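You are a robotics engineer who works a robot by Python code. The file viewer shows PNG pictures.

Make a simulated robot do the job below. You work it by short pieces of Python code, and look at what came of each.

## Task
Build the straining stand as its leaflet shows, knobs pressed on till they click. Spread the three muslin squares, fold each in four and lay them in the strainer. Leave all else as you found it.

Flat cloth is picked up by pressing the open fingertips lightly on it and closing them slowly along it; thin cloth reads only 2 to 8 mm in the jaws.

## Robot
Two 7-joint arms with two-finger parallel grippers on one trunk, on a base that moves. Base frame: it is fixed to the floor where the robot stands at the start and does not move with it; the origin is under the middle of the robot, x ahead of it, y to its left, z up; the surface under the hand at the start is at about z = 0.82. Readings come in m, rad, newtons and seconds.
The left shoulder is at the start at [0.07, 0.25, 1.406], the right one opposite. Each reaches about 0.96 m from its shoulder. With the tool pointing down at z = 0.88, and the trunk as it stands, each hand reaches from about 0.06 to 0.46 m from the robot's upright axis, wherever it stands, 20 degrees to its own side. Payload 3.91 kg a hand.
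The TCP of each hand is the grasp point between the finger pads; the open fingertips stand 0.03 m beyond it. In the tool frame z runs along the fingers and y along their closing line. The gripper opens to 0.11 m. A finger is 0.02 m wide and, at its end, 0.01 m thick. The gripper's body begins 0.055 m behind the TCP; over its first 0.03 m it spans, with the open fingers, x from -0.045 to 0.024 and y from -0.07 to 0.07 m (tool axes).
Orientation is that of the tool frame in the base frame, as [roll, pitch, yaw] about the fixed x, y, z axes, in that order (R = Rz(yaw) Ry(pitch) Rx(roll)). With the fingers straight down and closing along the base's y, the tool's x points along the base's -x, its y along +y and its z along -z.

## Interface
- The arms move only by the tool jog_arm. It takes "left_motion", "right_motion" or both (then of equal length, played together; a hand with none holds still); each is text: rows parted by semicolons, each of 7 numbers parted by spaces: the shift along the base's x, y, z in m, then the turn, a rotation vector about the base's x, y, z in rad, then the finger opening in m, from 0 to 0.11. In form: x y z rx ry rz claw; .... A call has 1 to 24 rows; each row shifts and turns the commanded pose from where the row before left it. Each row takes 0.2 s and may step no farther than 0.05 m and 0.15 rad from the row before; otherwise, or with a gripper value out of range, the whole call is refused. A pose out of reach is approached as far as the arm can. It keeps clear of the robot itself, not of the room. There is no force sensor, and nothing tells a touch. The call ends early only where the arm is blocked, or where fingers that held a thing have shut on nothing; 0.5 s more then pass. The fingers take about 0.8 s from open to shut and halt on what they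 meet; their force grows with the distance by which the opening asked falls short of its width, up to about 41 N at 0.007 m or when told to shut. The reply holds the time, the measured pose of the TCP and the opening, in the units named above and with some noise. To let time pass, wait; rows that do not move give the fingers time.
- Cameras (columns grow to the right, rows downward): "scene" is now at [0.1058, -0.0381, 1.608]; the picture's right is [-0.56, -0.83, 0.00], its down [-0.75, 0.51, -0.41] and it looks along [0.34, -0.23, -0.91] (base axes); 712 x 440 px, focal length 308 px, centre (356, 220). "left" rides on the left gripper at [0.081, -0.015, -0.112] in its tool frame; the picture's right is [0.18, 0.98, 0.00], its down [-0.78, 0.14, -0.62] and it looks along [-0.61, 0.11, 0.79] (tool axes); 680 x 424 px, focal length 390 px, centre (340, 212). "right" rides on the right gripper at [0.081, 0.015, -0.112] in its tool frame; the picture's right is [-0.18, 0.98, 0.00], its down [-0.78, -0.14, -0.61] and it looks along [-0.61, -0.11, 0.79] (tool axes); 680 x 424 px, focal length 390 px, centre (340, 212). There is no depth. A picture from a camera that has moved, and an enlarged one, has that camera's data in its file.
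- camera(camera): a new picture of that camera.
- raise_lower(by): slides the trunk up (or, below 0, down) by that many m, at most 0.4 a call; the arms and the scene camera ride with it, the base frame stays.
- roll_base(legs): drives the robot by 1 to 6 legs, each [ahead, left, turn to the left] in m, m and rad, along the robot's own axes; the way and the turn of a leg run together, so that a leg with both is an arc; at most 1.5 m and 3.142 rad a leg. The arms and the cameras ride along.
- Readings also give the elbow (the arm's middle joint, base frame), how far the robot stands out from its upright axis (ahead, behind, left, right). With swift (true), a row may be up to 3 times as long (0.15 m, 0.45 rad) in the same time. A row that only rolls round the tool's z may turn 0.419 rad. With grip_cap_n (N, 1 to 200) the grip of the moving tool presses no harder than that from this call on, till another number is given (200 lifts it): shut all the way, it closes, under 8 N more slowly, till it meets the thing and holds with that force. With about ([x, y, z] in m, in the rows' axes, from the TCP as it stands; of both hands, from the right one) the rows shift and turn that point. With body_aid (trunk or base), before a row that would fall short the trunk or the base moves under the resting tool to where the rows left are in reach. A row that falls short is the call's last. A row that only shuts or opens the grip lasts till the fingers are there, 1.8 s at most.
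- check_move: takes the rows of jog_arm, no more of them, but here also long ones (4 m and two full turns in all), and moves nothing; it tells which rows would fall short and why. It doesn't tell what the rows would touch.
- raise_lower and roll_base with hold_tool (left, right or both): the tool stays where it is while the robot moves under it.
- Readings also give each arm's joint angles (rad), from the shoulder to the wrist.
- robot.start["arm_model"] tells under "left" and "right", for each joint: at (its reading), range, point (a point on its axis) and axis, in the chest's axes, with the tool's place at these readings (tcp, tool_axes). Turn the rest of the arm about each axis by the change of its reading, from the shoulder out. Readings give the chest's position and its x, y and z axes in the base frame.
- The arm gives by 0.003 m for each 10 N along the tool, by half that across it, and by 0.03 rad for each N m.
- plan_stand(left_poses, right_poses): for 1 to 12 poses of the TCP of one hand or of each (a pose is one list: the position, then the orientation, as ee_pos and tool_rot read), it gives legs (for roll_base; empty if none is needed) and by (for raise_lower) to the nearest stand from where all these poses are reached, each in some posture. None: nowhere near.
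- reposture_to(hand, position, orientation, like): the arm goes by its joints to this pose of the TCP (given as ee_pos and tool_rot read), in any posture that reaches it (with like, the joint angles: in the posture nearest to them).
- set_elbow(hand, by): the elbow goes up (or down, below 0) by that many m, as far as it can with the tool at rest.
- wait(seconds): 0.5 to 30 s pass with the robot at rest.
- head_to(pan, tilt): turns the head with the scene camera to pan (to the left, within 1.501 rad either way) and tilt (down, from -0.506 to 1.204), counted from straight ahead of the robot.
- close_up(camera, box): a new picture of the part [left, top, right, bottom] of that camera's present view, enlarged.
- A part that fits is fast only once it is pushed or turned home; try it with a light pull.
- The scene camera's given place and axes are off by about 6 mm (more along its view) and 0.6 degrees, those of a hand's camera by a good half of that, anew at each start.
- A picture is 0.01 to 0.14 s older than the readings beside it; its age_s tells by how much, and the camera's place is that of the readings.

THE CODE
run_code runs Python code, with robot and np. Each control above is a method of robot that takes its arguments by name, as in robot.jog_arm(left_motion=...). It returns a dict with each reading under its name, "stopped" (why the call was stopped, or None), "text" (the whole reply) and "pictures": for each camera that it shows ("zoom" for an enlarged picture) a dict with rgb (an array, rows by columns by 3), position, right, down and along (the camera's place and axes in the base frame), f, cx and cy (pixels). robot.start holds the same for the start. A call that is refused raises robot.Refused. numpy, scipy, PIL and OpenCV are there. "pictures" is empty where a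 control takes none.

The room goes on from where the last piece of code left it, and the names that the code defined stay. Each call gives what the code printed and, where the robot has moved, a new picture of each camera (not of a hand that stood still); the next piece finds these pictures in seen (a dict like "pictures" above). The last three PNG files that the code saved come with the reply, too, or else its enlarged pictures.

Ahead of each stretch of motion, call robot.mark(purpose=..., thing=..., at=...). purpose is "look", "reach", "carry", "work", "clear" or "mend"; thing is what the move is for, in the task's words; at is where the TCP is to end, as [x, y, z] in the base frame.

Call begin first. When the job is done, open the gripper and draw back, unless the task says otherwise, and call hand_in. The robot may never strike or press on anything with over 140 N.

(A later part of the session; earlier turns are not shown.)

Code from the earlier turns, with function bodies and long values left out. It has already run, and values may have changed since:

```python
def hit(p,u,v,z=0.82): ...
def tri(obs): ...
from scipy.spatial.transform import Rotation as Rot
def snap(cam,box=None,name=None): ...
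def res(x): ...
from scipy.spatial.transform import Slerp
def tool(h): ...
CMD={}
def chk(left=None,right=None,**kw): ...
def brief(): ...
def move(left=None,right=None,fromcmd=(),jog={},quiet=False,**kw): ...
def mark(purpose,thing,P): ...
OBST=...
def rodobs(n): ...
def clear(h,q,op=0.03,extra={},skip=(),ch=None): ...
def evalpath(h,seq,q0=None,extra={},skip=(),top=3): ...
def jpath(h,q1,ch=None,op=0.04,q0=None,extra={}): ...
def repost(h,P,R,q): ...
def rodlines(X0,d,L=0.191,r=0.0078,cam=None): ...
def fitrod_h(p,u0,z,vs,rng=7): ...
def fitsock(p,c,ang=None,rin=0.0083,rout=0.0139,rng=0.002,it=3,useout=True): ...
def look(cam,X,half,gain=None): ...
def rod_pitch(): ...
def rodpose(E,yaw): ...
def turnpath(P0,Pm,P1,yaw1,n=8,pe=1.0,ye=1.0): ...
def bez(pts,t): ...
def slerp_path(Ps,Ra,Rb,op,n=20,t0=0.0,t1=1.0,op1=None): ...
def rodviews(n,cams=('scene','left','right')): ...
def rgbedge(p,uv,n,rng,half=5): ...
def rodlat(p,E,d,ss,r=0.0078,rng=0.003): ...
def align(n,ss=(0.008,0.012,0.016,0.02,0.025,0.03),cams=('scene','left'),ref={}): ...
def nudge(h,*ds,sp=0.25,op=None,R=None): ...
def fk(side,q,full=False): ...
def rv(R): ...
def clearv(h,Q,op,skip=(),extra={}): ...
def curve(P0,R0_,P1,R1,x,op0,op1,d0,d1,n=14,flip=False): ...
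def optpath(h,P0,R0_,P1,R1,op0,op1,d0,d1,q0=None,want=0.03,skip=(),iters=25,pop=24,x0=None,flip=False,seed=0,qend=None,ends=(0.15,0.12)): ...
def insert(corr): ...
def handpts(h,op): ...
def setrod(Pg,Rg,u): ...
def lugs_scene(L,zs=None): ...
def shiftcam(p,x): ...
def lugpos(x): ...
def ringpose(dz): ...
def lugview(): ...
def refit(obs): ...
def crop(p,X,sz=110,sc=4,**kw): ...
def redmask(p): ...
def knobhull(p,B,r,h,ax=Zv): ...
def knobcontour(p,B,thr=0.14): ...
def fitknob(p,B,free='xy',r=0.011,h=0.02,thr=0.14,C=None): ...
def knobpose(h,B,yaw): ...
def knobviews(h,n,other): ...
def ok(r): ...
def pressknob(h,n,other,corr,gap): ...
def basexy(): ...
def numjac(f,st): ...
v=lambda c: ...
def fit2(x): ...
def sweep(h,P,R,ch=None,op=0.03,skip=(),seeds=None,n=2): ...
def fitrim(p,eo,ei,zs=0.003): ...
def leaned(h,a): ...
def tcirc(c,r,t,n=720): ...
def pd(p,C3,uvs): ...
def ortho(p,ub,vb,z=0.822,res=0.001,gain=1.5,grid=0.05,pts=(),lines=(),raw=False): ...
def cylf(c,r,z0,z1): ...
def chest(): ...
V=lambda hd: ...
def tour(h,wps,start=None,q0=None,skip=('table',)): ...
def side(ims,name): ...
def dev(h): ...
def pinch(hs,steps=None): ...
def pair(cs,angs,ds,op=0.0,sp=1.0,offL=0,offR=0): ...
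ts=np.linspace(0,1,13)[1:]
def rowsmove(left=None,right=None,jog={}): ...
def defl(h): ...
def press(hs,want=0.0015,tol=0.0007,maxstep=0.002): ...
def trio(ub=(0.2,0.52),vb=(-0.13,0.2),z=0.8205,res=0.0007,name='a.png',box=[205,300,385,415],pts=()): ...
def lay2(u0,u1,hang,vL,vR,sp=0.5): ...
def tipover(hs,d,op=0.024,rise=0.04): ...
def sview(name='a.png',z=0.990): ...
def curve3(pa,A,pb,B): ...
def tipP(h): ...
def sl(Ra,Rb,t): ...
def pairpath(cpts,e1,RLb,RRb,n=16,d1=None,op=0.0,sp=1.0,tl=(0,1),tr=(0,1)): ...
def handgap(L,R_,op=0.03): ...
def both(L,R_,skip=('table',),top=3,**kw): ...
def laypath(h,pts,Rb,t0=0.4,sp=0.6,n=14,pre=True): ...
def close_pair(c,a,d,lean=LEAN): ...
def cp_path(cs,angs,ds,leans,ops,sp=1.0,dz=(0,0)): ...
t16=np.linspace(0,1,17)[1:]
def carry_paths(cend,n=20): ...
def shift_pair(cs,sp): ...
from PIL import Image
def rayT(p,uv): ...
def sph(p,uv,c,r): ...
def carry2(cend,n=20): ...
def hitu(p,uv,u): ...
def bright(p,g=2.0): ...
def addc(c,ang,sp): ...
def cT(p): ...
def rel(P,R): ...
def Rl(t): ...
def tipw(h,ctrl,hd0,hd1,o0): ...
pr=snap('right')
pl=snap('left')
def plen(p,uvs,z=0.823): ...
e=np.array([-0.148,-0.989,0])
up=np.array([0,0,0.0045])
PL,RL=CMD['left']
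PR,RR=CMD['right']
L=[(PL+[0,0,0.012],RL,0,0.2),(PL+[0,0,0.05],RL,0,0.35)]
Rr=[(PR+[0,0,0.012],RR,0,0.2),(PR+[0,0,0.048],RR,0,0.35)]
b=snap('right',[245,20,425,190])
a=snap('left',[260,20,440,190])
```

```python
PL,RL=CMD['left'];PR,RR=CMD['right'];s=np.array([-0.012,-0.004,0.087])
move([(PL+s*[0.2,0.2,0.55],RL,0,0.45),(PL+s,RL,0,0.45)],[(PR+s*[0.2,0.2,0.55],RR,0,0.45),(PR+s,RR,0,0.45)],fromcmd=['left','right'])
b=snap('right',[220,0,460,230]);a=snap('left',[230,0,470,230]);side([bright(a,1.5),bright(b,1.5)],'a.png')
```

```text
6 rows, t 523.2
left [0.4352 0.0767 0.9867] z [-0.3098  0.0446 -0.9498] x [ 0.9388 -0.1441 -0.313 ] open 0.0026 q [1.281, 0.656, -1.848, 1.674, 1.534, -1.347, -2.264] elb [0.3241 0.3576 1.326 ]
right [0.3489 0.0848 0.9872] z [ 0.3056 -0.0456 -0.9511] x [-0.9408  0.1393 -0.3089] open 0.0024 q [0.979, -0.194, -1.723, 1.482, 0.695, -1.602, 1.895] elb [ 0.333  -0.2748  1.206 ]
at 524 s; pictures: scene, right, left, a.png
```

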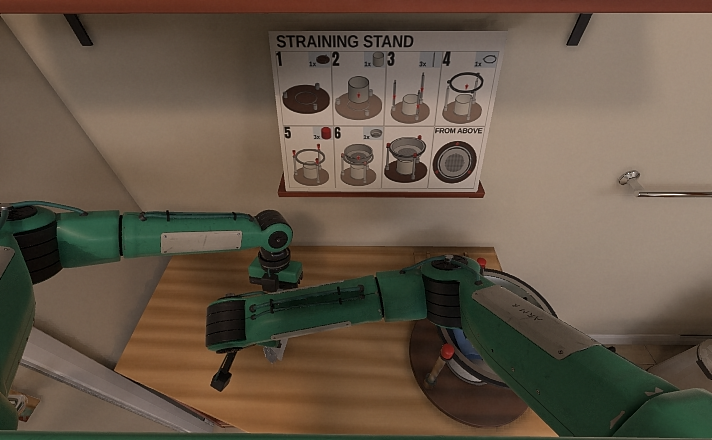

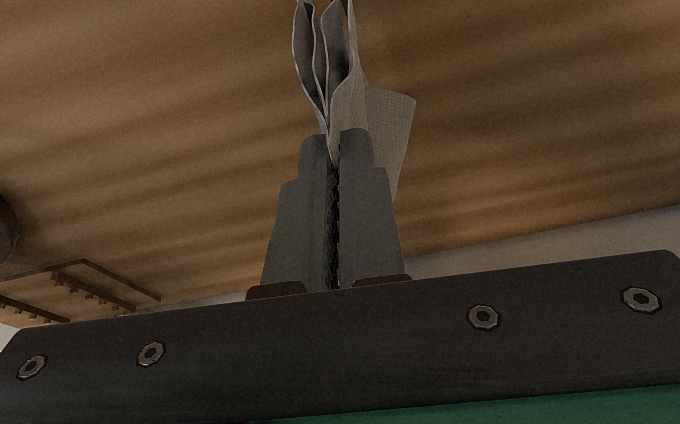

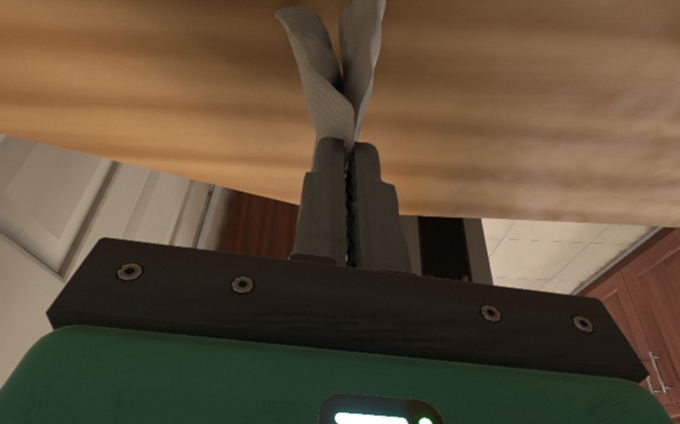

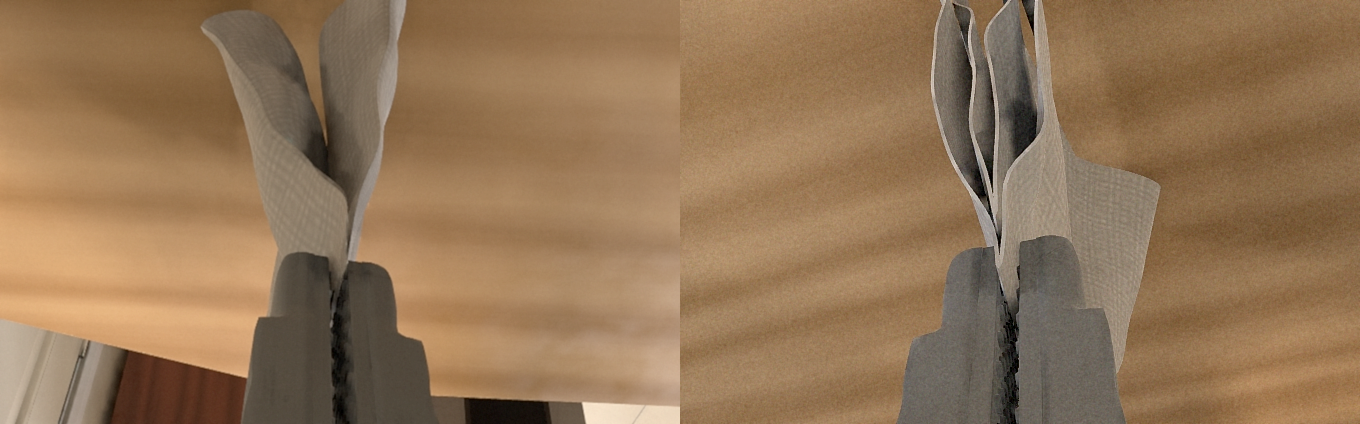

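```python
pl=snap('left');pr=snap('right')
print('flare',tri([(pl,(275,14)),(pr,(415,100))]),tipP('left'),tipP('right'))
def carry3(cend,ang,n=20):
    a,b=tipP('left'),tipP('right');c0=(a+b)/2;e0=a-b;W={'left':[],'right':[]};cs=[]
    for t in np.linspace(0,1,n+1)[1:]:
        c=bez([c0,c0+[-0.05,-0.03,0.19],[0.35,-0.10,1.22],[0.368,-0.37,1.22],[0.355,-0.41,1.20],cend],t);cs.append(c)
        Rz=Rot.from_euler('z',ang*np.clip(t*1.6,0,1),degrees=True).as_matrix()
        for h,s in (('left',1),('right',-1)):
            R=Rz@CMD[h][1];W[h].append((c+s*Rz@e0/2-0.03*R[:,2],R,0,0.85))
    return W,np.array(cs)
cend=np.array([0.322,-0.404,1.132])
W,cs=carry3(cend,98.5);print(np.round(cs[7::2],3))
q=both(W['left'],W['right'],skip=('table',),top=4)
r=chk(W['left'],W['right'],fromcmd=['left','right'])
```

```text
flare (array([0.4323, 0.1184, 0.8589]), [array([4. , 0.4]), array([ 3.5, -0.3])]) [0.4236 0.076  0.9583] [0.3562 0.082  0.9587]
[[ 0.355 -0.137  1.179]
 [ 0.355 -0.213  1.195]
 [ 0.355 -0.284  1.2  ]
 [ 0.352 -0.341  1.195]
 [ 0.347 -0.381  1.182]
 [ 0.336 -0.401  1.161]
 [ 0.322 -0.404  1.132]]
   rows 20 err 0.000 jmargin [1.37 0.25 0.73 0.49 1.13 0.61 0.82] qend [ 1.51 -0.15 -1.74  1.7   1.39 -1.13  0.31] elb [0.4  0.05 1.4 ] [(('cam', 'ledge'), 0.026), (('upper', 'shelf'), 0.042), (('fore', 'ledge'), 0.051), (('wrist', 'ledge'), 0.052)]
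   rows 20 err 0.000 jmargin [1.55 0.24 0.85 0.1  1.18 0.34 1.13] qend [ 1.27  1.48 -1.54  2.31  1.6  -1.16 -0.8 ] elb [ 0.07 -0.76  1.41] [(('fing', 'strainer'), 0.089), (('fing', 'r3'), 0.095), (('upper', 'r2'), 0.096), (('fing', 'ring'), 0.104)]
hand gap 0.032
20 rows: every row is in reach
at 524 s; pictures: scene
```

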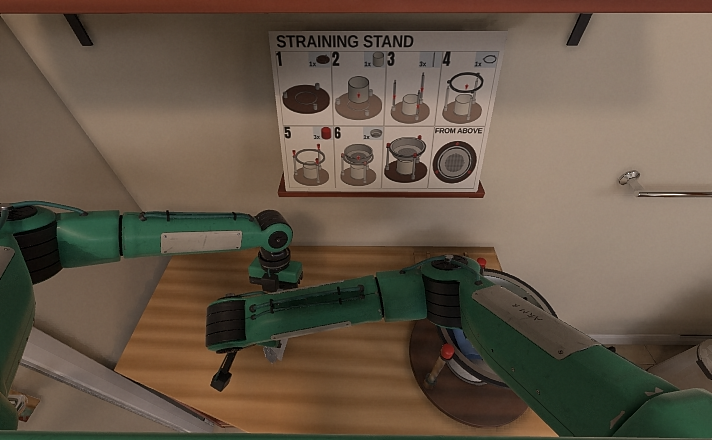

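```python
def carry3(cend,ang,n=20):
    a,b=tipP('left'),tipP('right');c0=(a+b)/2;e0=a-b;W={'left':[],'right':[]};cs=[]
    for t in np.linspace(0,1,n+1)[1:]:
        c=bez([c0,c0+[-0.075,-0.03,0.17],[0.35,-0.10,1.22],[0.372,-0.37,1.225],[0.355,-0.41,1.20],cend],t);cs.append(c)
        Rz=Rot.from_euler('z',ang*np.clip(t*1.6,0,1),degrees=True).as_matrix()
        for h,s in (('left',1),('right',-1)):
            R=Rz@CMD[h][1];W[h].append((c+s*Rz@e0/2-0.03*R[:,2],R,0,0.85))
    return W,np.array(cs)
W,cs=carry3(cend,98.5)
q=both(W['left'],W['right'],skip=('table',),top=3)
r=chk(W['left'],W['right'],fromcmd=['left','right'])
if ok(r):
    mark('carry','white muslin square',[0.42,-0.36,1.047])
    move(**W,fromcmd=['left','right'])
    ps=snap('scene',[420,260,580,400]);Image.fromarray(ps['rgb']).save('a.png')
```

```text
rows 20 err 0.000 jmargin [1.38 0.25 0.73 0.47 1.15 0.63 0.83] qend [ 1.5  -0.15 -1.73  1.7   1.38 -1.14  0.31] elb [0.4  0.05 1.39] [(('cam', 'ledge'), 0.036), (('upper', 'shelf'), 0.045), (('fore', 'ledge'), 0.053)]
   rows 20 err 0.000 jmargin [1.53 0.24 0.85 0.09 1.17 0.34 1.13] qend [ 1.3   1.48 -1.56  2.31  1.6  -1.16 -0.8 ] elb [ 0.07 -0.76  1.41] [(('fing', 'strainer'), 0.089), (('upper', 'r2'), 0.095), (('fing', 'r3'), 0.095)]
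hand gap 0.032
20 rows: every row is in reach
20 rows, t 529.3
left [ 0.3223 -0.3595  1.16  ] z [-0.0033 -0.3084 -0.9512] x [ 0.0024  0.9512 -0.3084] open 0.0024 q [1.511, -0.129, -1.733, 1.719, 1.393, -1.127, 0.312] elb [0.4044 0.0579 1.398 ]
right [ 0.3259 -0.4466  1.1601] z [-0.0045  0.3092 -0.951 ] x [ 0.0014 -0.951  -0.3092] open 0.0024 q [1.274, 1.468, -1.529, 2.32, 1.592, -1.175, -0.766] elb [ 0.0721 -0.7675  1.4069]
at 530 s; pictures: scene, right, left, a.png
```

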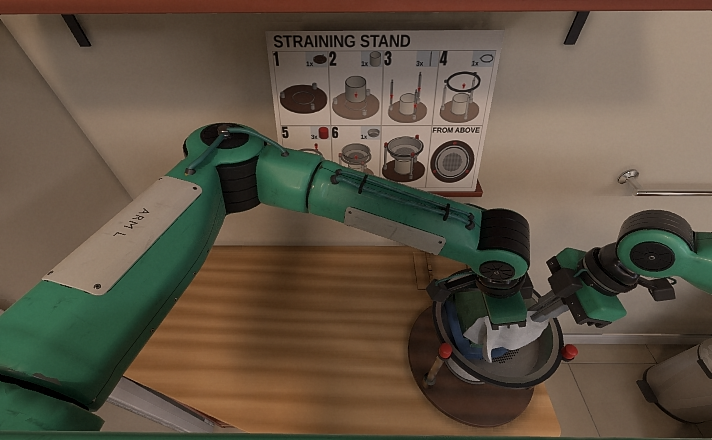

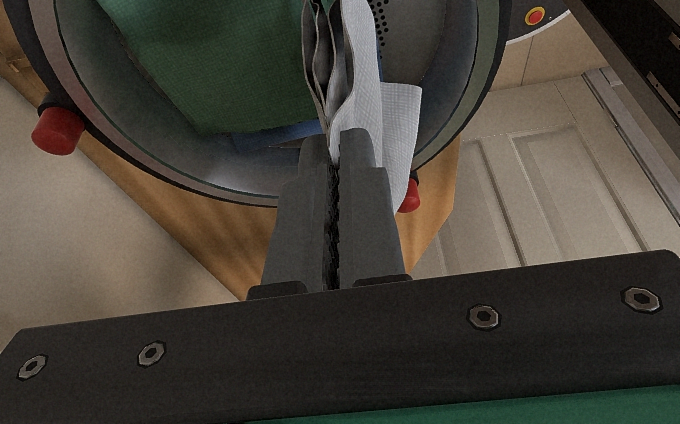

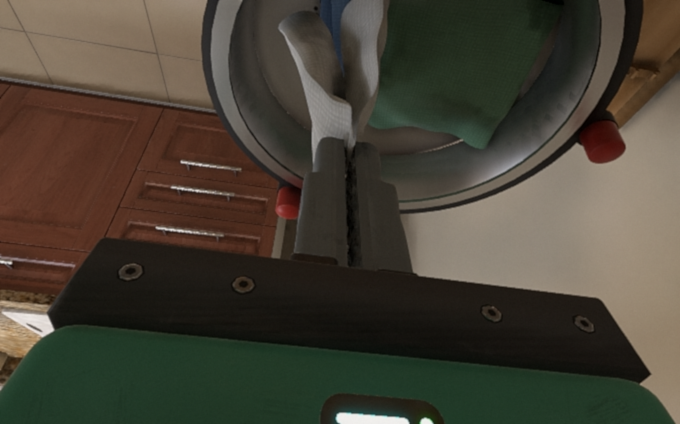

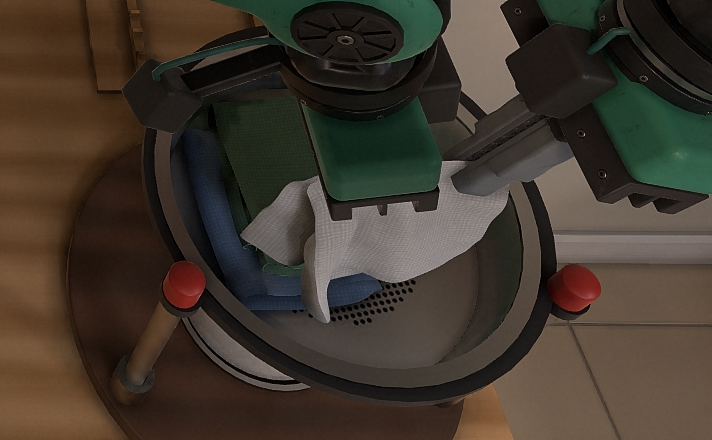

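```python
A=np.array([0.324,-0.404,1.110]);B=np.array([0.421,-0.404,1.021])
cs=[A]+[bez([A,A+[0.02,0,-0.04],B+[-0.055,0,0.016],B],t) for t in ts]
W=shift_pair(cs,0.45)
both(W['left'],W['right'],skip=('table','strainer'))
move(**W,fromcmd=['left','right'])
ps=snap('scene',[420,260,580,400]);Image.fromarray(ps['rgb']).save('a.png')
pl=snap('left');pr=snap('right')
side([ortho(q,(0.26,0.48),(-0.51,-0.30),z=1.008,res=0.0005,grid=0.02,gain=2.2) for q in (pl,ps,pr)],'b.png')
```

```text
rows 9 err 0.000 jmargin [1.47 0.26 0.73 0.81 1.46 0.89 2.69] qend [ 1.35 -0.14 -1.83  1.36  1.4  -0.99 -0.02] elb [0.39 0.05 1.33] [(('fing', 'ring'), 0.029), (('body', 'ring'), 0.053), (('body', 'r2'), 0.059)]
   rows 9 err 0.000 jmargin [1.71 1.1  0.95 0.21 1.29 0.86 2.1 ] qend [ 1.16  1.2  -1.61  1.93  1.53 -1.02 -0.9 ] elb [ 0.16 -0.74  1.36] [(('fing', 'ring'), 0.027), (('body', 'ring'), 0.053), (('fing', 'r1'), 0.057)]
hand gap 0.033
9 rows, t 532.3
left [ 0.4209 -0.3593  1.0499] z [-0.0036 -0.308  -0.9514] x [ 0.0029  0.9514 -0.308 ] open 0.0024 q [1.342, -0.133, -1.824, 1.374, 1.391, -1.0, -0.019] elb [0.3938 0.0568 1.332 ]
right [ 0.4249 -0.4461  1.0498] z [-0.0037  0.3102 -0.9507] x [ 0.0011 -0.9507 -0.3102] open 0.0024 q [1.161, 1.197, -1.607, 1.936, 1.525, -1.026, -0.89] elb [ 0.1633 -0.7372  1.3599]
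at 532 s; pictures: scene, right, left, a.png, b.png
```

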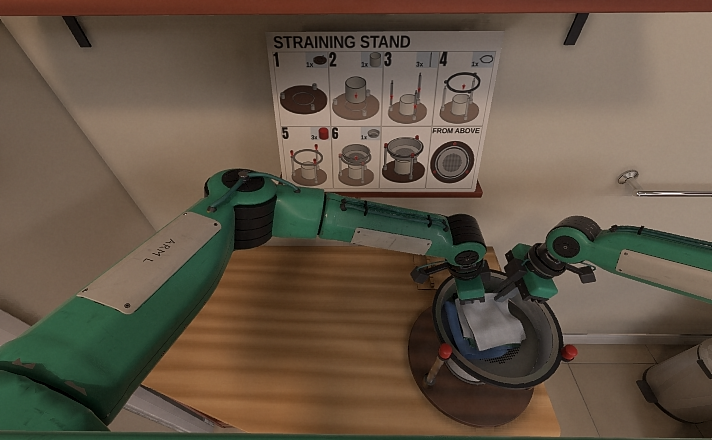

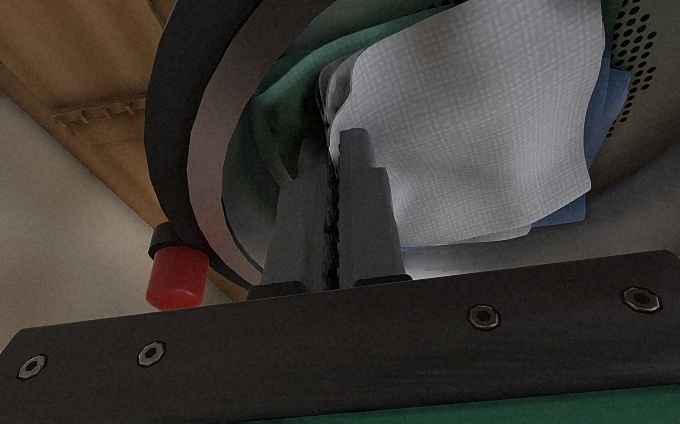

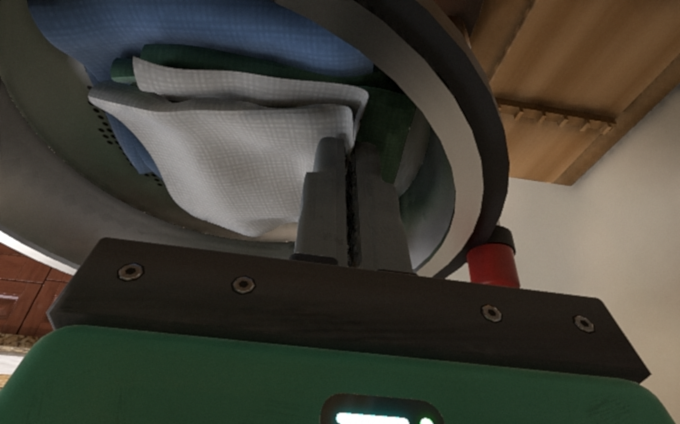

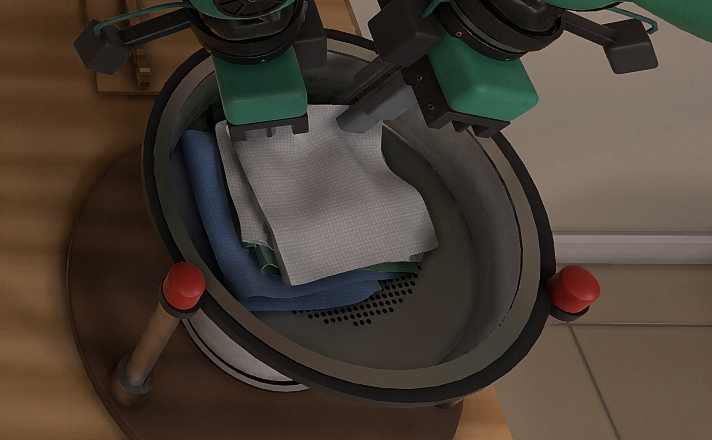

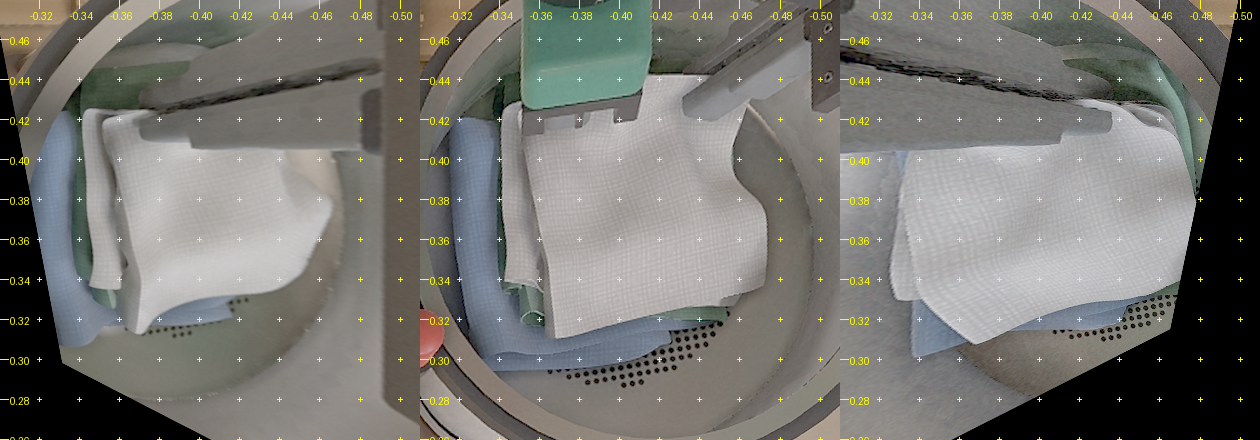

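```python
print('top crease corner',tri([(pl,(89,96)),(ps,(291,285)),(pr,(590,189))]))
print('bottom crease corner',tri([(pl,(133,59)),(ps,(243,239))]))
print('top free corner',hit(ps,437,247,1.005),'lower',hit(ps,416,260,1.003))
a=snap('left',[60,20,400,250]);b=snap('right',[290,0,660,260]);side([bright(a,1.5),bright(b,1.5)],'a.png')
c=snap('scene',[468,285,532,355]);bright(c,1.5).save('b.png')
```

```text
top crease corner (array([ 0.311 , -0.3685,  1.0076]), [array([-5.5,  0. ]), array([1.7, 0.5]), array([-5.7, -0.4])])
bottom crease corner (array([ 0.3393, -0.3417,  1.0127]), [array([-0.3, -0.7]), array([ 0.3, -0.3])])
top free corner [ 0.3382 -0.4725  1.005 ] lower [ 0.3302 -0.4565  1.003 ]
at 532 s; pictures: a.png, b.png
```

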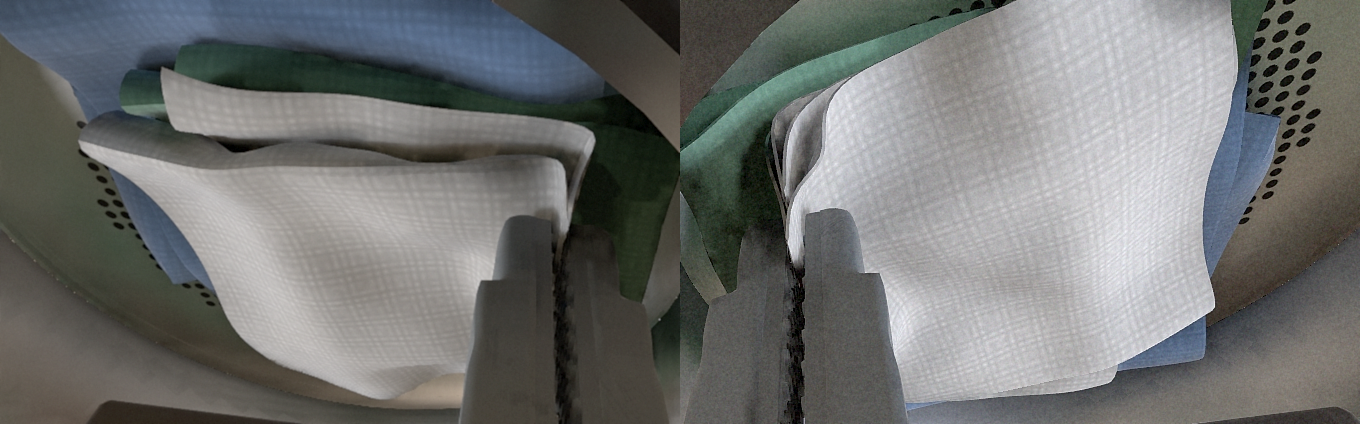

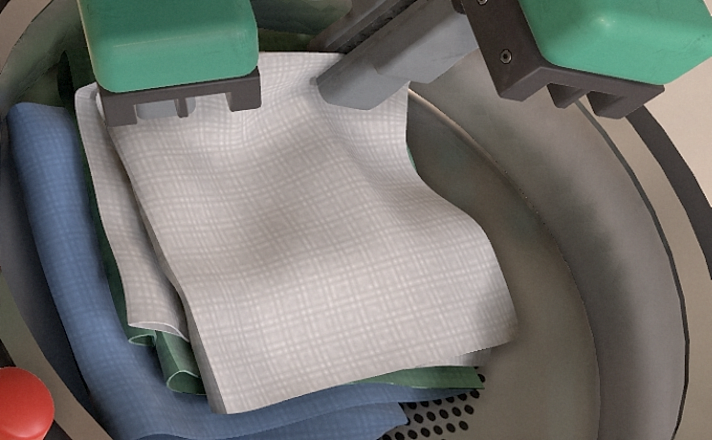

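```python
PL,RL=CMD['left'];PR,RR=CMD['right'];print(tipP('left'),tipP('right'))
dl=np.array([0.0135,0,-0.004]);dr=np.array([0.002,0,-0.003])
rowsmove([(PL+dl*t,RL,0) for t in (0.35,0.7,1)],[(PR+dr*t,RR,0) for t in (0.35,0.7,1)])
dev('left');dev('right')
ps=snap('scene',[420,260,580,400]);pl=snap('left');pr=snap('right')
side([ortho(q,(0.26,0.48),(-0.51,-0.30),z=1.008,res=0.0005,grid=0.02,gain=2.2) for q in (pl,ps,pr)],'b.png')
```

```text
[ 0.419  -0.3702  1.0208] [ 0.423  -0.4378  1.0212]
t 533.4
left meas-cmd mm [1.9 1.3 0.1] rot [ 0.001  0.002 -0.003] open 0.0024 z 1.0454
right meas-cmd mm [2.5 0.6 0.2] rot [0.001 0.003 0.002] open 0.0024 z 1.0469
at 533 s; pictures: scene, left, b.png
```

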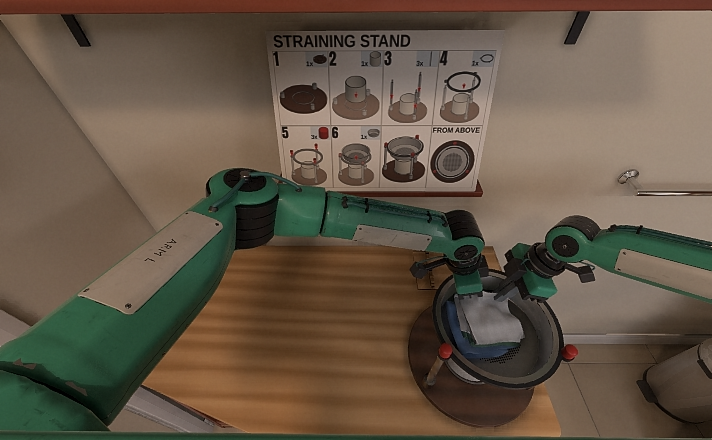

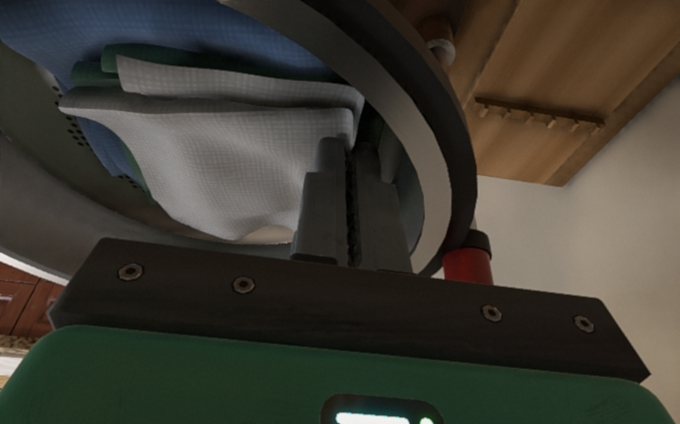

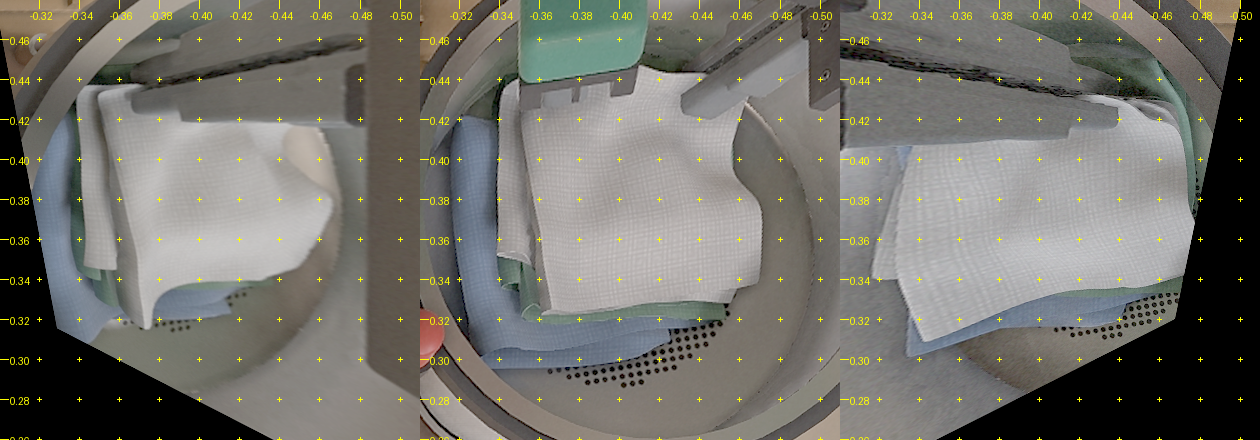

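```python
PL,RL=CMD['left'];PR,RR=CMD['right']
mark('clear','white muslin square',PL+[-0.003,0.012,0.09])
u=np.array([1.,0,0]);z=np.array([0,0,1.]);v=np.array([0,1.,0])
L=[(PL-u*0.005,RL,0.014),(PL-u*0.006,RL,0.016),(PL-u*0.002+z*0.003,RL,0.016),(PL+z*0.012+v*0.002,RL,0.016),(PL+z*0.03+v*0.006,RL,0.016),(PL-u*0.001+z*0.06+v*0.01,RL,0.018),(PL-u*0.003+z*0.09+v*0.012,RL,0.02)]
Rr=[(PR-u*0.001,RR,0.014),(PR+u*0.002,RR,0.016),(PR+u*0.006+z*0.003,RR,0.016),(PR+u*0.008+z*0.012-v*0.002,RR,0.016),(PR+u*0.008+z*0.03-v*0.006,RR,0.016),(PR+u*0.006+z*0.06-v*0.01,RR,0.018),(PR+u*0.003+z*0.09-v*0.012,RR,0.02)]
rowsmove(L,Rr);brief()
ps=snap('scene',[420,260,580,400]);pl=snap('left');pr=snap('right')
side([ortho(q,(0.26,0.48),(-0.51,-0.30),z=1.010,res=0.0005,grid=0.02,gain=2.0) for q in (pl,ps,pr)],'b.png')
c=snap('scene',[440,275,550,370]);bright(c,1.4).save('a.png')
```

```text
t 535.3
left [ 0.4314 -0.3474  1.1355] z [ 0.0044 -0.315  -0.9491] x [ 0.0041  0.9491 -0.3149] open 0.0199 q [1.477, -0.079, -1.744, 1.477, 1.484, -1.079, -0.003] elb [0.4065 0.0783 1.3843]
right [ 0.43   -0.4579  1.1369] z [-0.0038  0.3114 -0.9503] x [ 0.0014 -0.9503 -0.3114] open 0.0204 q [1.299, 1.269, -1.543, 2.002, 1.646, -1.189, -0.894] elb [ 0.146  -0.7474  1.388 ]
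at 535 s; pictures: scene, right, left, b.png, a.png
```

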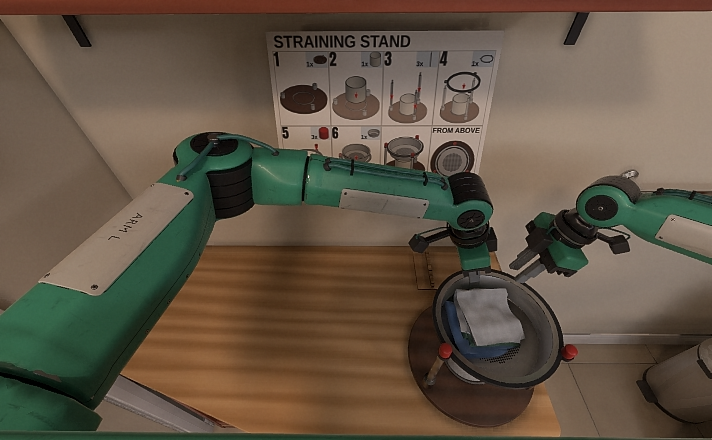

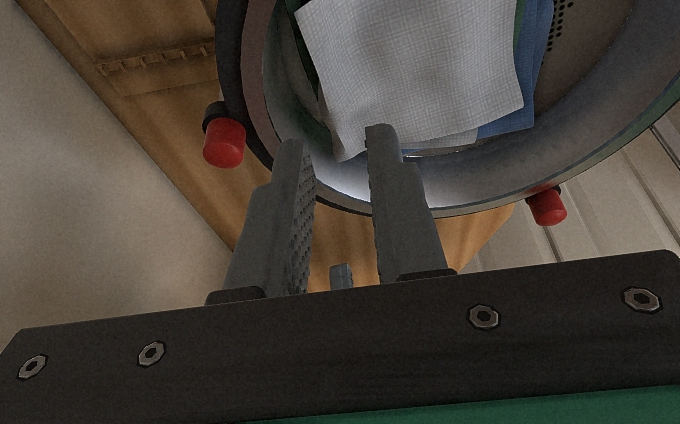

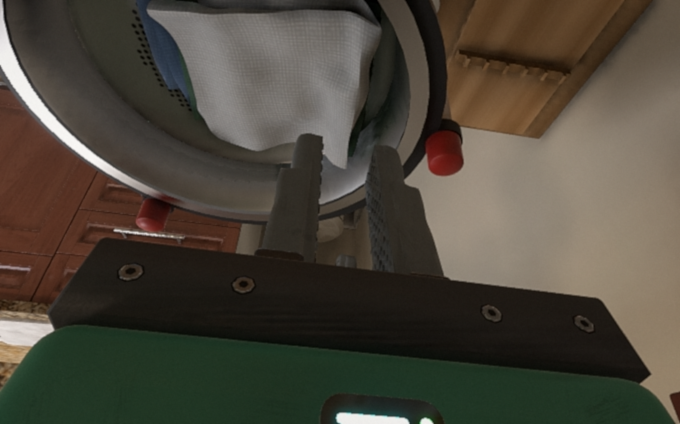

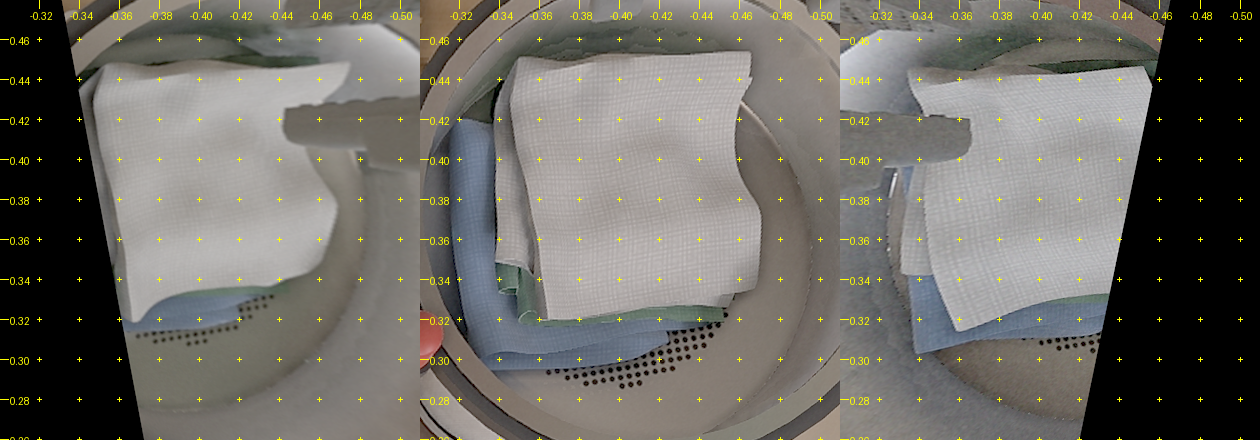

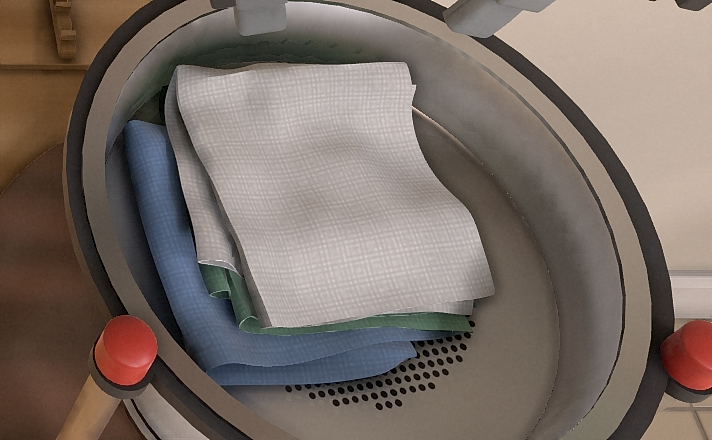

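```python
print('top crease corner',tri([(pl,(148,10)),(c,(262,327)),(pr,(524,106))]))
print('bottom crease corner',tri([(c,(198,262)),(pr,(478,143))]))
print('fold left',tri([(pl,(363,13)),(c,(178,67)),(pr,(337,162))]))
print('fold right',tri([(pl,(345,167)),(c,(405,63)),(pr,(295,13))]))
print('free corners',hit(c,494,295,1.003),hit(c,473,314,1.002))
print('blue',[np.round(hit(c,x,y,0.993),3) for x,y in ((415,343),(404,361),(200,370),(216,385),(127,123))])
print('green',[np.round(hit(c,x,y,1.0),3) for x,y in ((472,330),(470,318),(245,332),(212,297))])
```

```text
top crease corner (array([ 0.3189, -0.362 ,  1.0129]), [array([-5.2, -5.5]), array([8.4, 0.6]), array([-5.2,  1.3])])
bottom crease corner (array([ 0.3448, -0.3362,  1.0165]), [array([2.7, 4.1]), array([-2.5,  1.7])])
fold left (array([ 0.441 , -0.3441,  1.0194]), [array([10.3,  7.6]), array([-2.6,  6.8]), array([4.7, 0.2])])
fold right (array([ 0.4455, -0.4579,  1.0227]), [array([-0.6, -0. ]), array([0.4, 1.2]), array([-1.8,  1. ])])
free corners [ 0.3383 -0.471   1.003 ] [ 0.33   -0.4589  1.002 ]
blue [array([ 0.32 , -0.433,  0.993]), array([ 0.312, -0.425,  0.993]), array([ 0.307, -0.333,  0.993]), array([ 0.301, -0.339,  0.993]), array([ 0.428, -0.323,  0.993])]
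green [array([ 0.324, -0.457,  1.   ]), array([ 0.329, -0.458,  1.   ]), array([ 0.322, -0.355,  1.   ]), array([ 0.337, -0.344,  1.   ])]
at 535 s; pictures: none, as the robot has not moved
```

```python
a=snap('left',[120,0,260,90]);b=snap('right',[450,50,570,160]);c2=snap('scene',[468,330,500,354])
side([bright(a,1.5),bright(b,1.5)],'a.png');bright(c2,1.5).save('b.png')
```

```text
at 535 s; pictures: a.png, b.png
```

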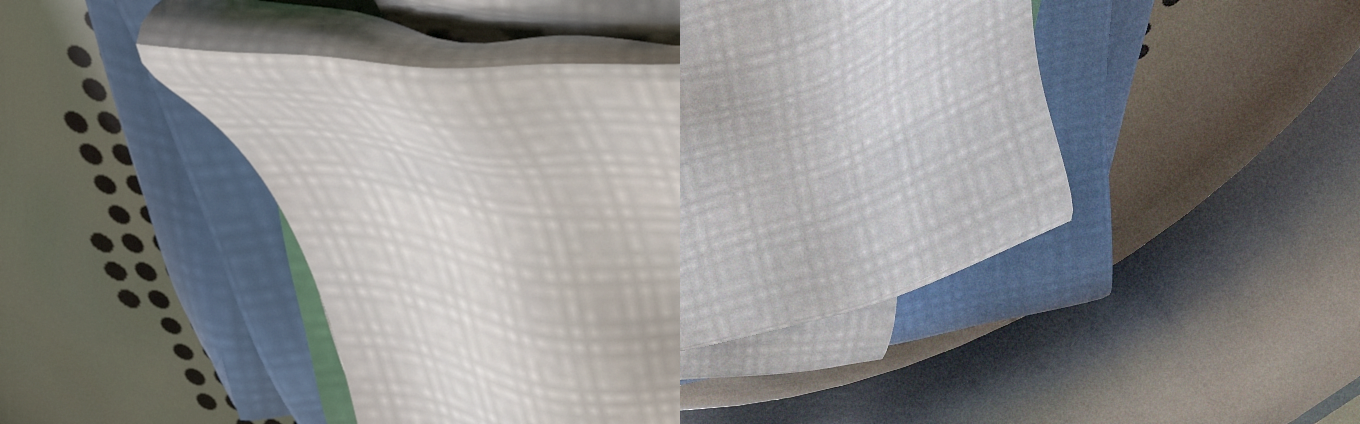

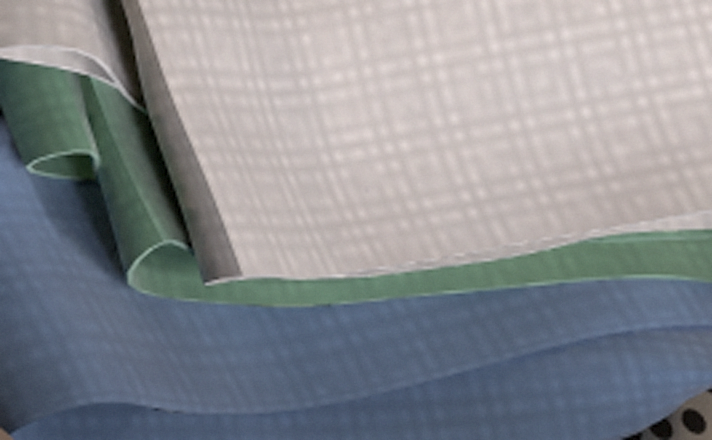

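```python
print('lip top',tri([(a,(137,44)),(b,(392,220))]),tri([(a,(137,44)),(c2,(241,275))]),tri([(b,(392,220)),(c2,(241,275))]))
print('lip base',tri([(a,(158,2)),(c2,(205,282))]))
print('lip along',[np.round(hit(a,x,y,1.022),3) for x,y in ((137,44),(250,52),(350,60),(450,67))])
for z in (1.0,1.005,1.01): print(z,'green loop',np.round(hit(c2,172,241,z),4),np.round(hit(c2,128,280,z),4))
```

```text
lip top (array([ 0.3189, -0.3639,  1.0145]), [array([-19.1,   1.5]), array([-13.1,  -1.5])]) (array([ 0.3201, -0.3638,  1.0122]), [array([-2.4, -8. ]), array([ 5.7, -2.5])]) (array([ 0.3177, -0.3627,  1.0148]), [array([-6.6,  4.3]), array([6.7, 8.3])])
lip base (array([ 0.3213, -0.3613,  1.0068]), [array([ -3.1, -10.7]), array([ 7.6, -3.2])])
lip along [array([ 0.325, -0.359,  1.022]), array([ 0.337, -0.357,  1.022]), array([ 0.348, -0.356,  1.022]), array([ 0.359, -0.355,  1.022])]
1.0 green loop [ 0.3287 -0.3597  1.    ] [ 0.3236 -0.3527  1.    ]
1.005 green loop [ 0.3268 -0.3579  1.005 ] [ 0.3217 -0.351   1.005 ]
1.01 green loop [ 0.3248 -0.3561  1.01  ] [ 0.3198 -0.3492  1.01  ]
at 535 s; pictures: none, as the robot has not moved
```

```python
PL,RL=CMD['left'];PR,RR=CMD['right']
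gt=np.array([0.329,-0.364,1.0075])
for Rg,nm in ((V(-180),'V180'),(V(-170),'V170'),(V(0),'V0')):
    sl_=Slerp([0,1],Rot.from_matrix([RL,Rg]))
    L=[(bez([tipP('left'),tipP('left')+[-0.03,0.01,0.0],gt+[0.01,0,0.075],gt+[0,0,0.035]],t)-0.03*sl_(t).as_matrix()[:,2],sl_(t).as_matrix(),0.02) for t in t16]
    Rr=[(PR+[-0.01,-0.06,0.02],RR,0.04),(np.array([0.39,-0.61,1.16]),RR,0.06),(np.array([0.39,-0.61,1.16]),RR,0.06,1e-3/4)]
    print(nm);both(L+[(gt-0.03*Rg[:,2],Rg,0.02)],Rr,skip=('table','strainer'),top=4)
print(list(OBST))
```

```text
V180
   rows 14 err 0.000 jmargin [1.48 0.07 0.62 1.04 1.31 0.74 1.63] qend [ 1.4  -0.33 -1.95  1.39  1.46 -1.23 -1.37] elb [ 0.38 -0.02  1.35] [(('body', 'r2'), 0.033), (('fing', 'ring'), 0.036), (('fing', 'r2'), 0.046), (('body', 'ring'), 0.054)]
   rows 14 err 0.000 jmargin [1.65 1.02 1.03 0.53 1.06 0.74 1.7 ] qend [ 1.3   1.55 -1.52  1.88  1.81 -1.27 -1.31] elb [ 0.04 -0.77  1.42] [(('fing', 'ring'), 0.071), (('fing', 'r1'), 0.08), (('fing', 'r3'), 0.095), (('body', 'ledge'), 0.123)]
hand gap 0.069
V170
   rows 13 err 0.000 jmargin [1.48 0.07 0.62 1.04 1.31 0.74 1.8 ] qend [ 1.4  -0.33 -1.95  1.39  1.46 -1.23 -1.2 ] elb [ 0.38 -0.02  1.35] [(('body', 'r2'), 0.034), (('fing', 'ring'), 0.035), (('fing', 'r2'), 0.046), (('body', 'ring'), 0.054)]
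   rows 13 err 0.000 jmargin [1.65 1.02 1.03 0.53 1.06 0.74 1.7 ] qend [ 1.3   1.55 -1.52  1.88  1.81 -1.27 -1.31] elb [ 0.04 -0.77  1.42] [(('fing', 'ring'), 0.072), (('fing', 'r1'), 0.081), (('fing', 'r3'), 0.094), (('body', 'ledge'), 0.123)]
hand gap 0.07
V0
   rows 14 err 0.000 jmargin [1.47 0.1  0.7  0.97 1.39 0.66 1.24] qend [ 1.32 -0.3  -1.87  1.39  1.36 -1.32  1.75] elb [ 0.37 -0.01  1.32] [(('body', 'r2'), 0.033), (('fing', 'ring'), 0.036), (('fing', 'r2'), 0.046), (('body', 'ring'), 0.054)]
   rows 14 err 0.000 jmargin [1.65 1.02 1.03 0.53 1.06 0.74 1.7 ] qend [ 1.3   1.55 -1.52  1.88  1.81 -1.27 -1.31] elb [ 0.04 -0.77  1.42] [(('fing', 'ring'), 0.071), (('fing', 'r1'), 0.08), (('fing', 'r3'), 0.095), (('body', 'ledge'), 0.123)]
hand gap 0.069
['table', 'wall', 'lwall', 'handle', 'ledge', 'leaflet', 'shelf', 'rail', 'plate', 'jar', 'rack', 'sfar', 'sleft', 'sright', 'r1', 'r2', 'r3', 'ring', 'strainer']
at 535 s; pictures: none, as the robot has not moved
```

```python
Rg=V(-172);sl_=Slerp([0,1],Rot.from_matrix([RL,Rg]))
L=[(bez([tipP('left'),tipP('left')+[-0.03,0.01,0.0],gt+[0.01,0,0.07],gt+[0,0,0.025]],t)-0.03*sl_(t).as_matrix()[:,2],sl_(t).as_matrix(),0.02) for t in t16]
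Rr=[(PR+[-0.01,-0.06,0.025],RR,0.04),(np.array([0.39,-0.61,1.18]),RR,0.06),(np.array([0.39,-0.61,1.18]),RR,0.06,1e-3/4)]
r=chk(L+[(gt-0.03*Rg[:,2],Rg,0.02)],Rr,fromcmd=['left','right'])
if ok(r):
    mark('mend','white muslin square',gt+[0,0,0.03])
    move(L,Rr,fromcmd=['left','right'])
    a3=snap('left',[230,40,470,230]);bright(a3,1.6).save('a.png')
    c3=snap('scene',[440,275,550,370]);bright(c3,1.4).save('b.png')
```

```text
13 rows: every row is in reach
12 rows, t 538.2
left [ 0.3313 -0.3624  1.0627] z [-0.0011  0.0026 -1.    ] x [ 0.9905  0.1372 -0.0008] open 0.0199 q [1.456, -0.318, -1.922, 1.435, 1.497, -1.248, -1.222] elb [ 0.3823 -0.0145  1.3752]
right [ 0.3918 -0.6095  1.1797] z [-0.0055  0.3128 -0.9498] x [ 0.0009 -0.9498 -0.3128] open 0.0605 q [1.304, 1.557, -1.466, 1.902, 1.82, -1.323, -1.285] elb [ 0.0379 -0.7714  1.4201]
at 538 s; pictures: scene, right, left, a.png, b.png
```

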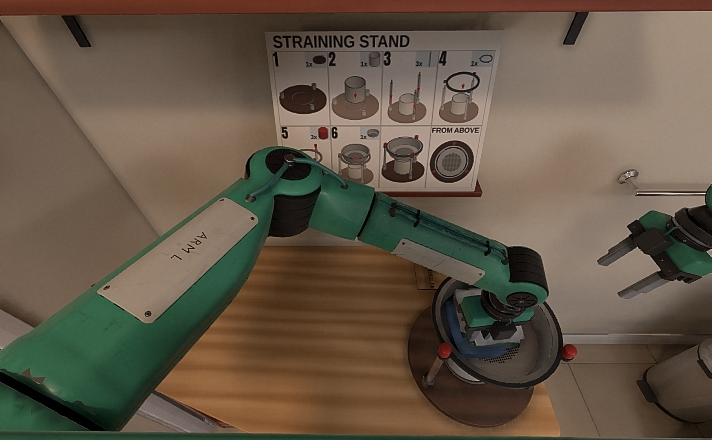

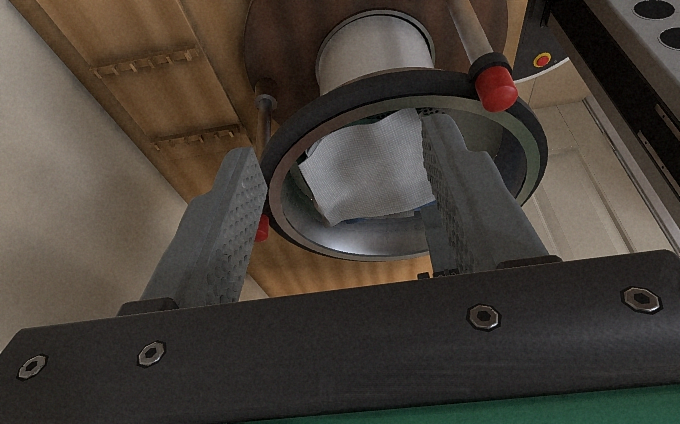

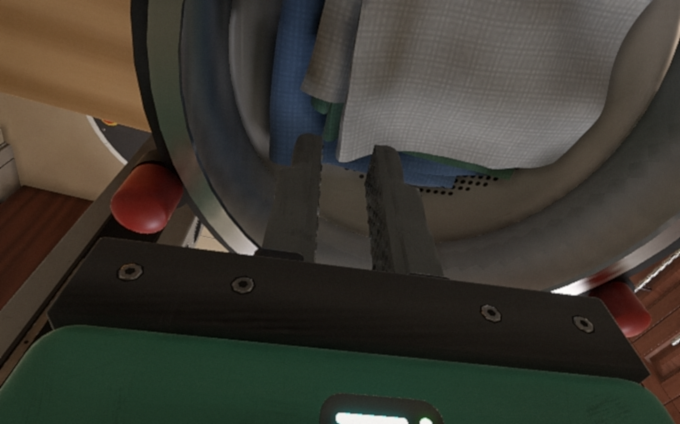

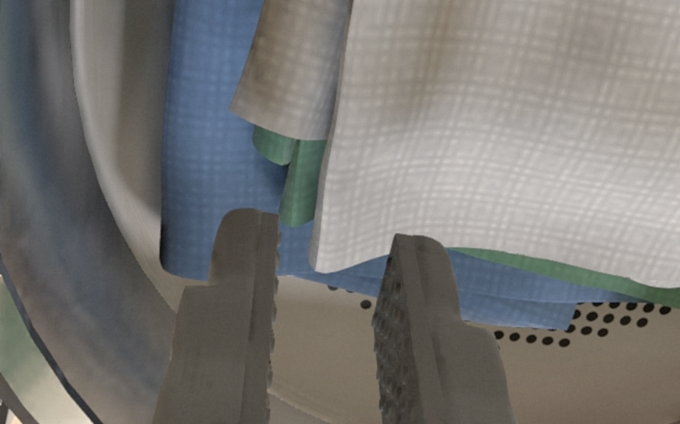

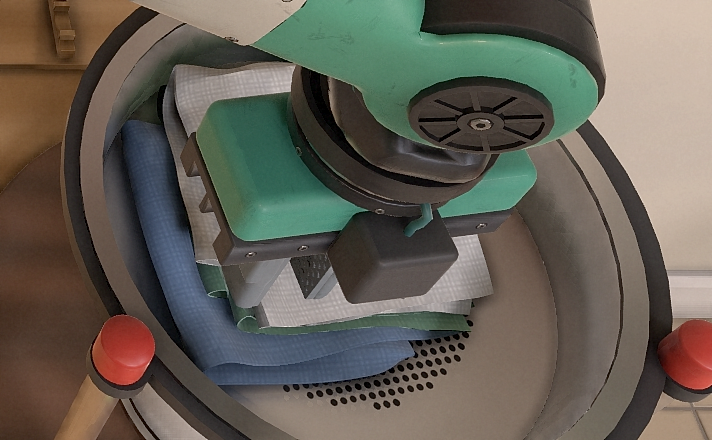

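```python
print('lip top',tri([(a,(137,44)),(a3,(318,272))]),tri([(c2,(241,275)),(a3,(318,272))]))
print('bottom crease corner',tri([(a3,(231,109)),(c,(198,262))]))
print('green loop end',tri([(a3,(283,224)),(c2,(128,280))]),tri([(a3,(300,226)),(c2,(172,241))]))
print('finger tip edges',[np.round(hit(a3,x,y,1.0327),4) for x,y in ((277,212),(396,235))],tool('left')[0])
print('lip line',[np.round(hit(a3,x,y,1.015),4) for x,y in ((318,272),(325,200),(333,140))])
```

```text
lip top (array([ 0.3202, -0.3639,  1.014 ]), [array([-5.7,  1.4]), array([ 0.2, -3.1])]) (array([ 0.3193, -0.3635,  1.0131]), [array([6.5, 0.7]), array([-3.1, -2.1])])
bottom crease corner (array([ 0.348 , -0.3372,  1.0129]), [array([-2.6, -2.2]), array([1.4, 0.4])])
green loop end (array([ 0.3226, -0.3537,  1.0019]), [array([-5.9, -4.2]), array([12.8,  2.2])]) (array([ 0.3257, -0.3576,  1.0075]), [array([-2.3, -1.6]), array([4.8, 0.8])])
finger tip edges [array([ 0.3395, -0.35  ,  1.0327]), array([ 0.3417, -0.372 ,  1.0327])] [ 0.3313 -0.3624  1.0627]
lip line [array([ 0.3201, -0.3639,  1.015 ]), array([ 0.3363, -0.3602,  1.015 ]), array([ 0.3486, -0.3578,  1.015 ])]
at 538 s; pictures: none, as the robot has not moved
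```

```python
P,R=CMD['left'];Pg=P+[-0.001,0.0003,-0.0255]
rowsmove(left=[((P+Pg)/2,R,0.02),(Pg+[0,0,0.002],R,0.02),(Pg,R,0.02),(Pg,R,0.013),(Pg,R,0)]);dev('left')
a4=snap('left',[230,40,470,230]);bright(a4,1.6).save('a.png')
c4=snap('scene',[460,320,516,362]);bright(c4,1.5).save('b.png')
```

```text
t 539.9
left meas-cmd mm [2.3 2.  0.2] rot [-0.004  0.004 -0.001] open 0.0022 z 1.0372
at 540 s; pictures: scene, left, a.png, b.png
```

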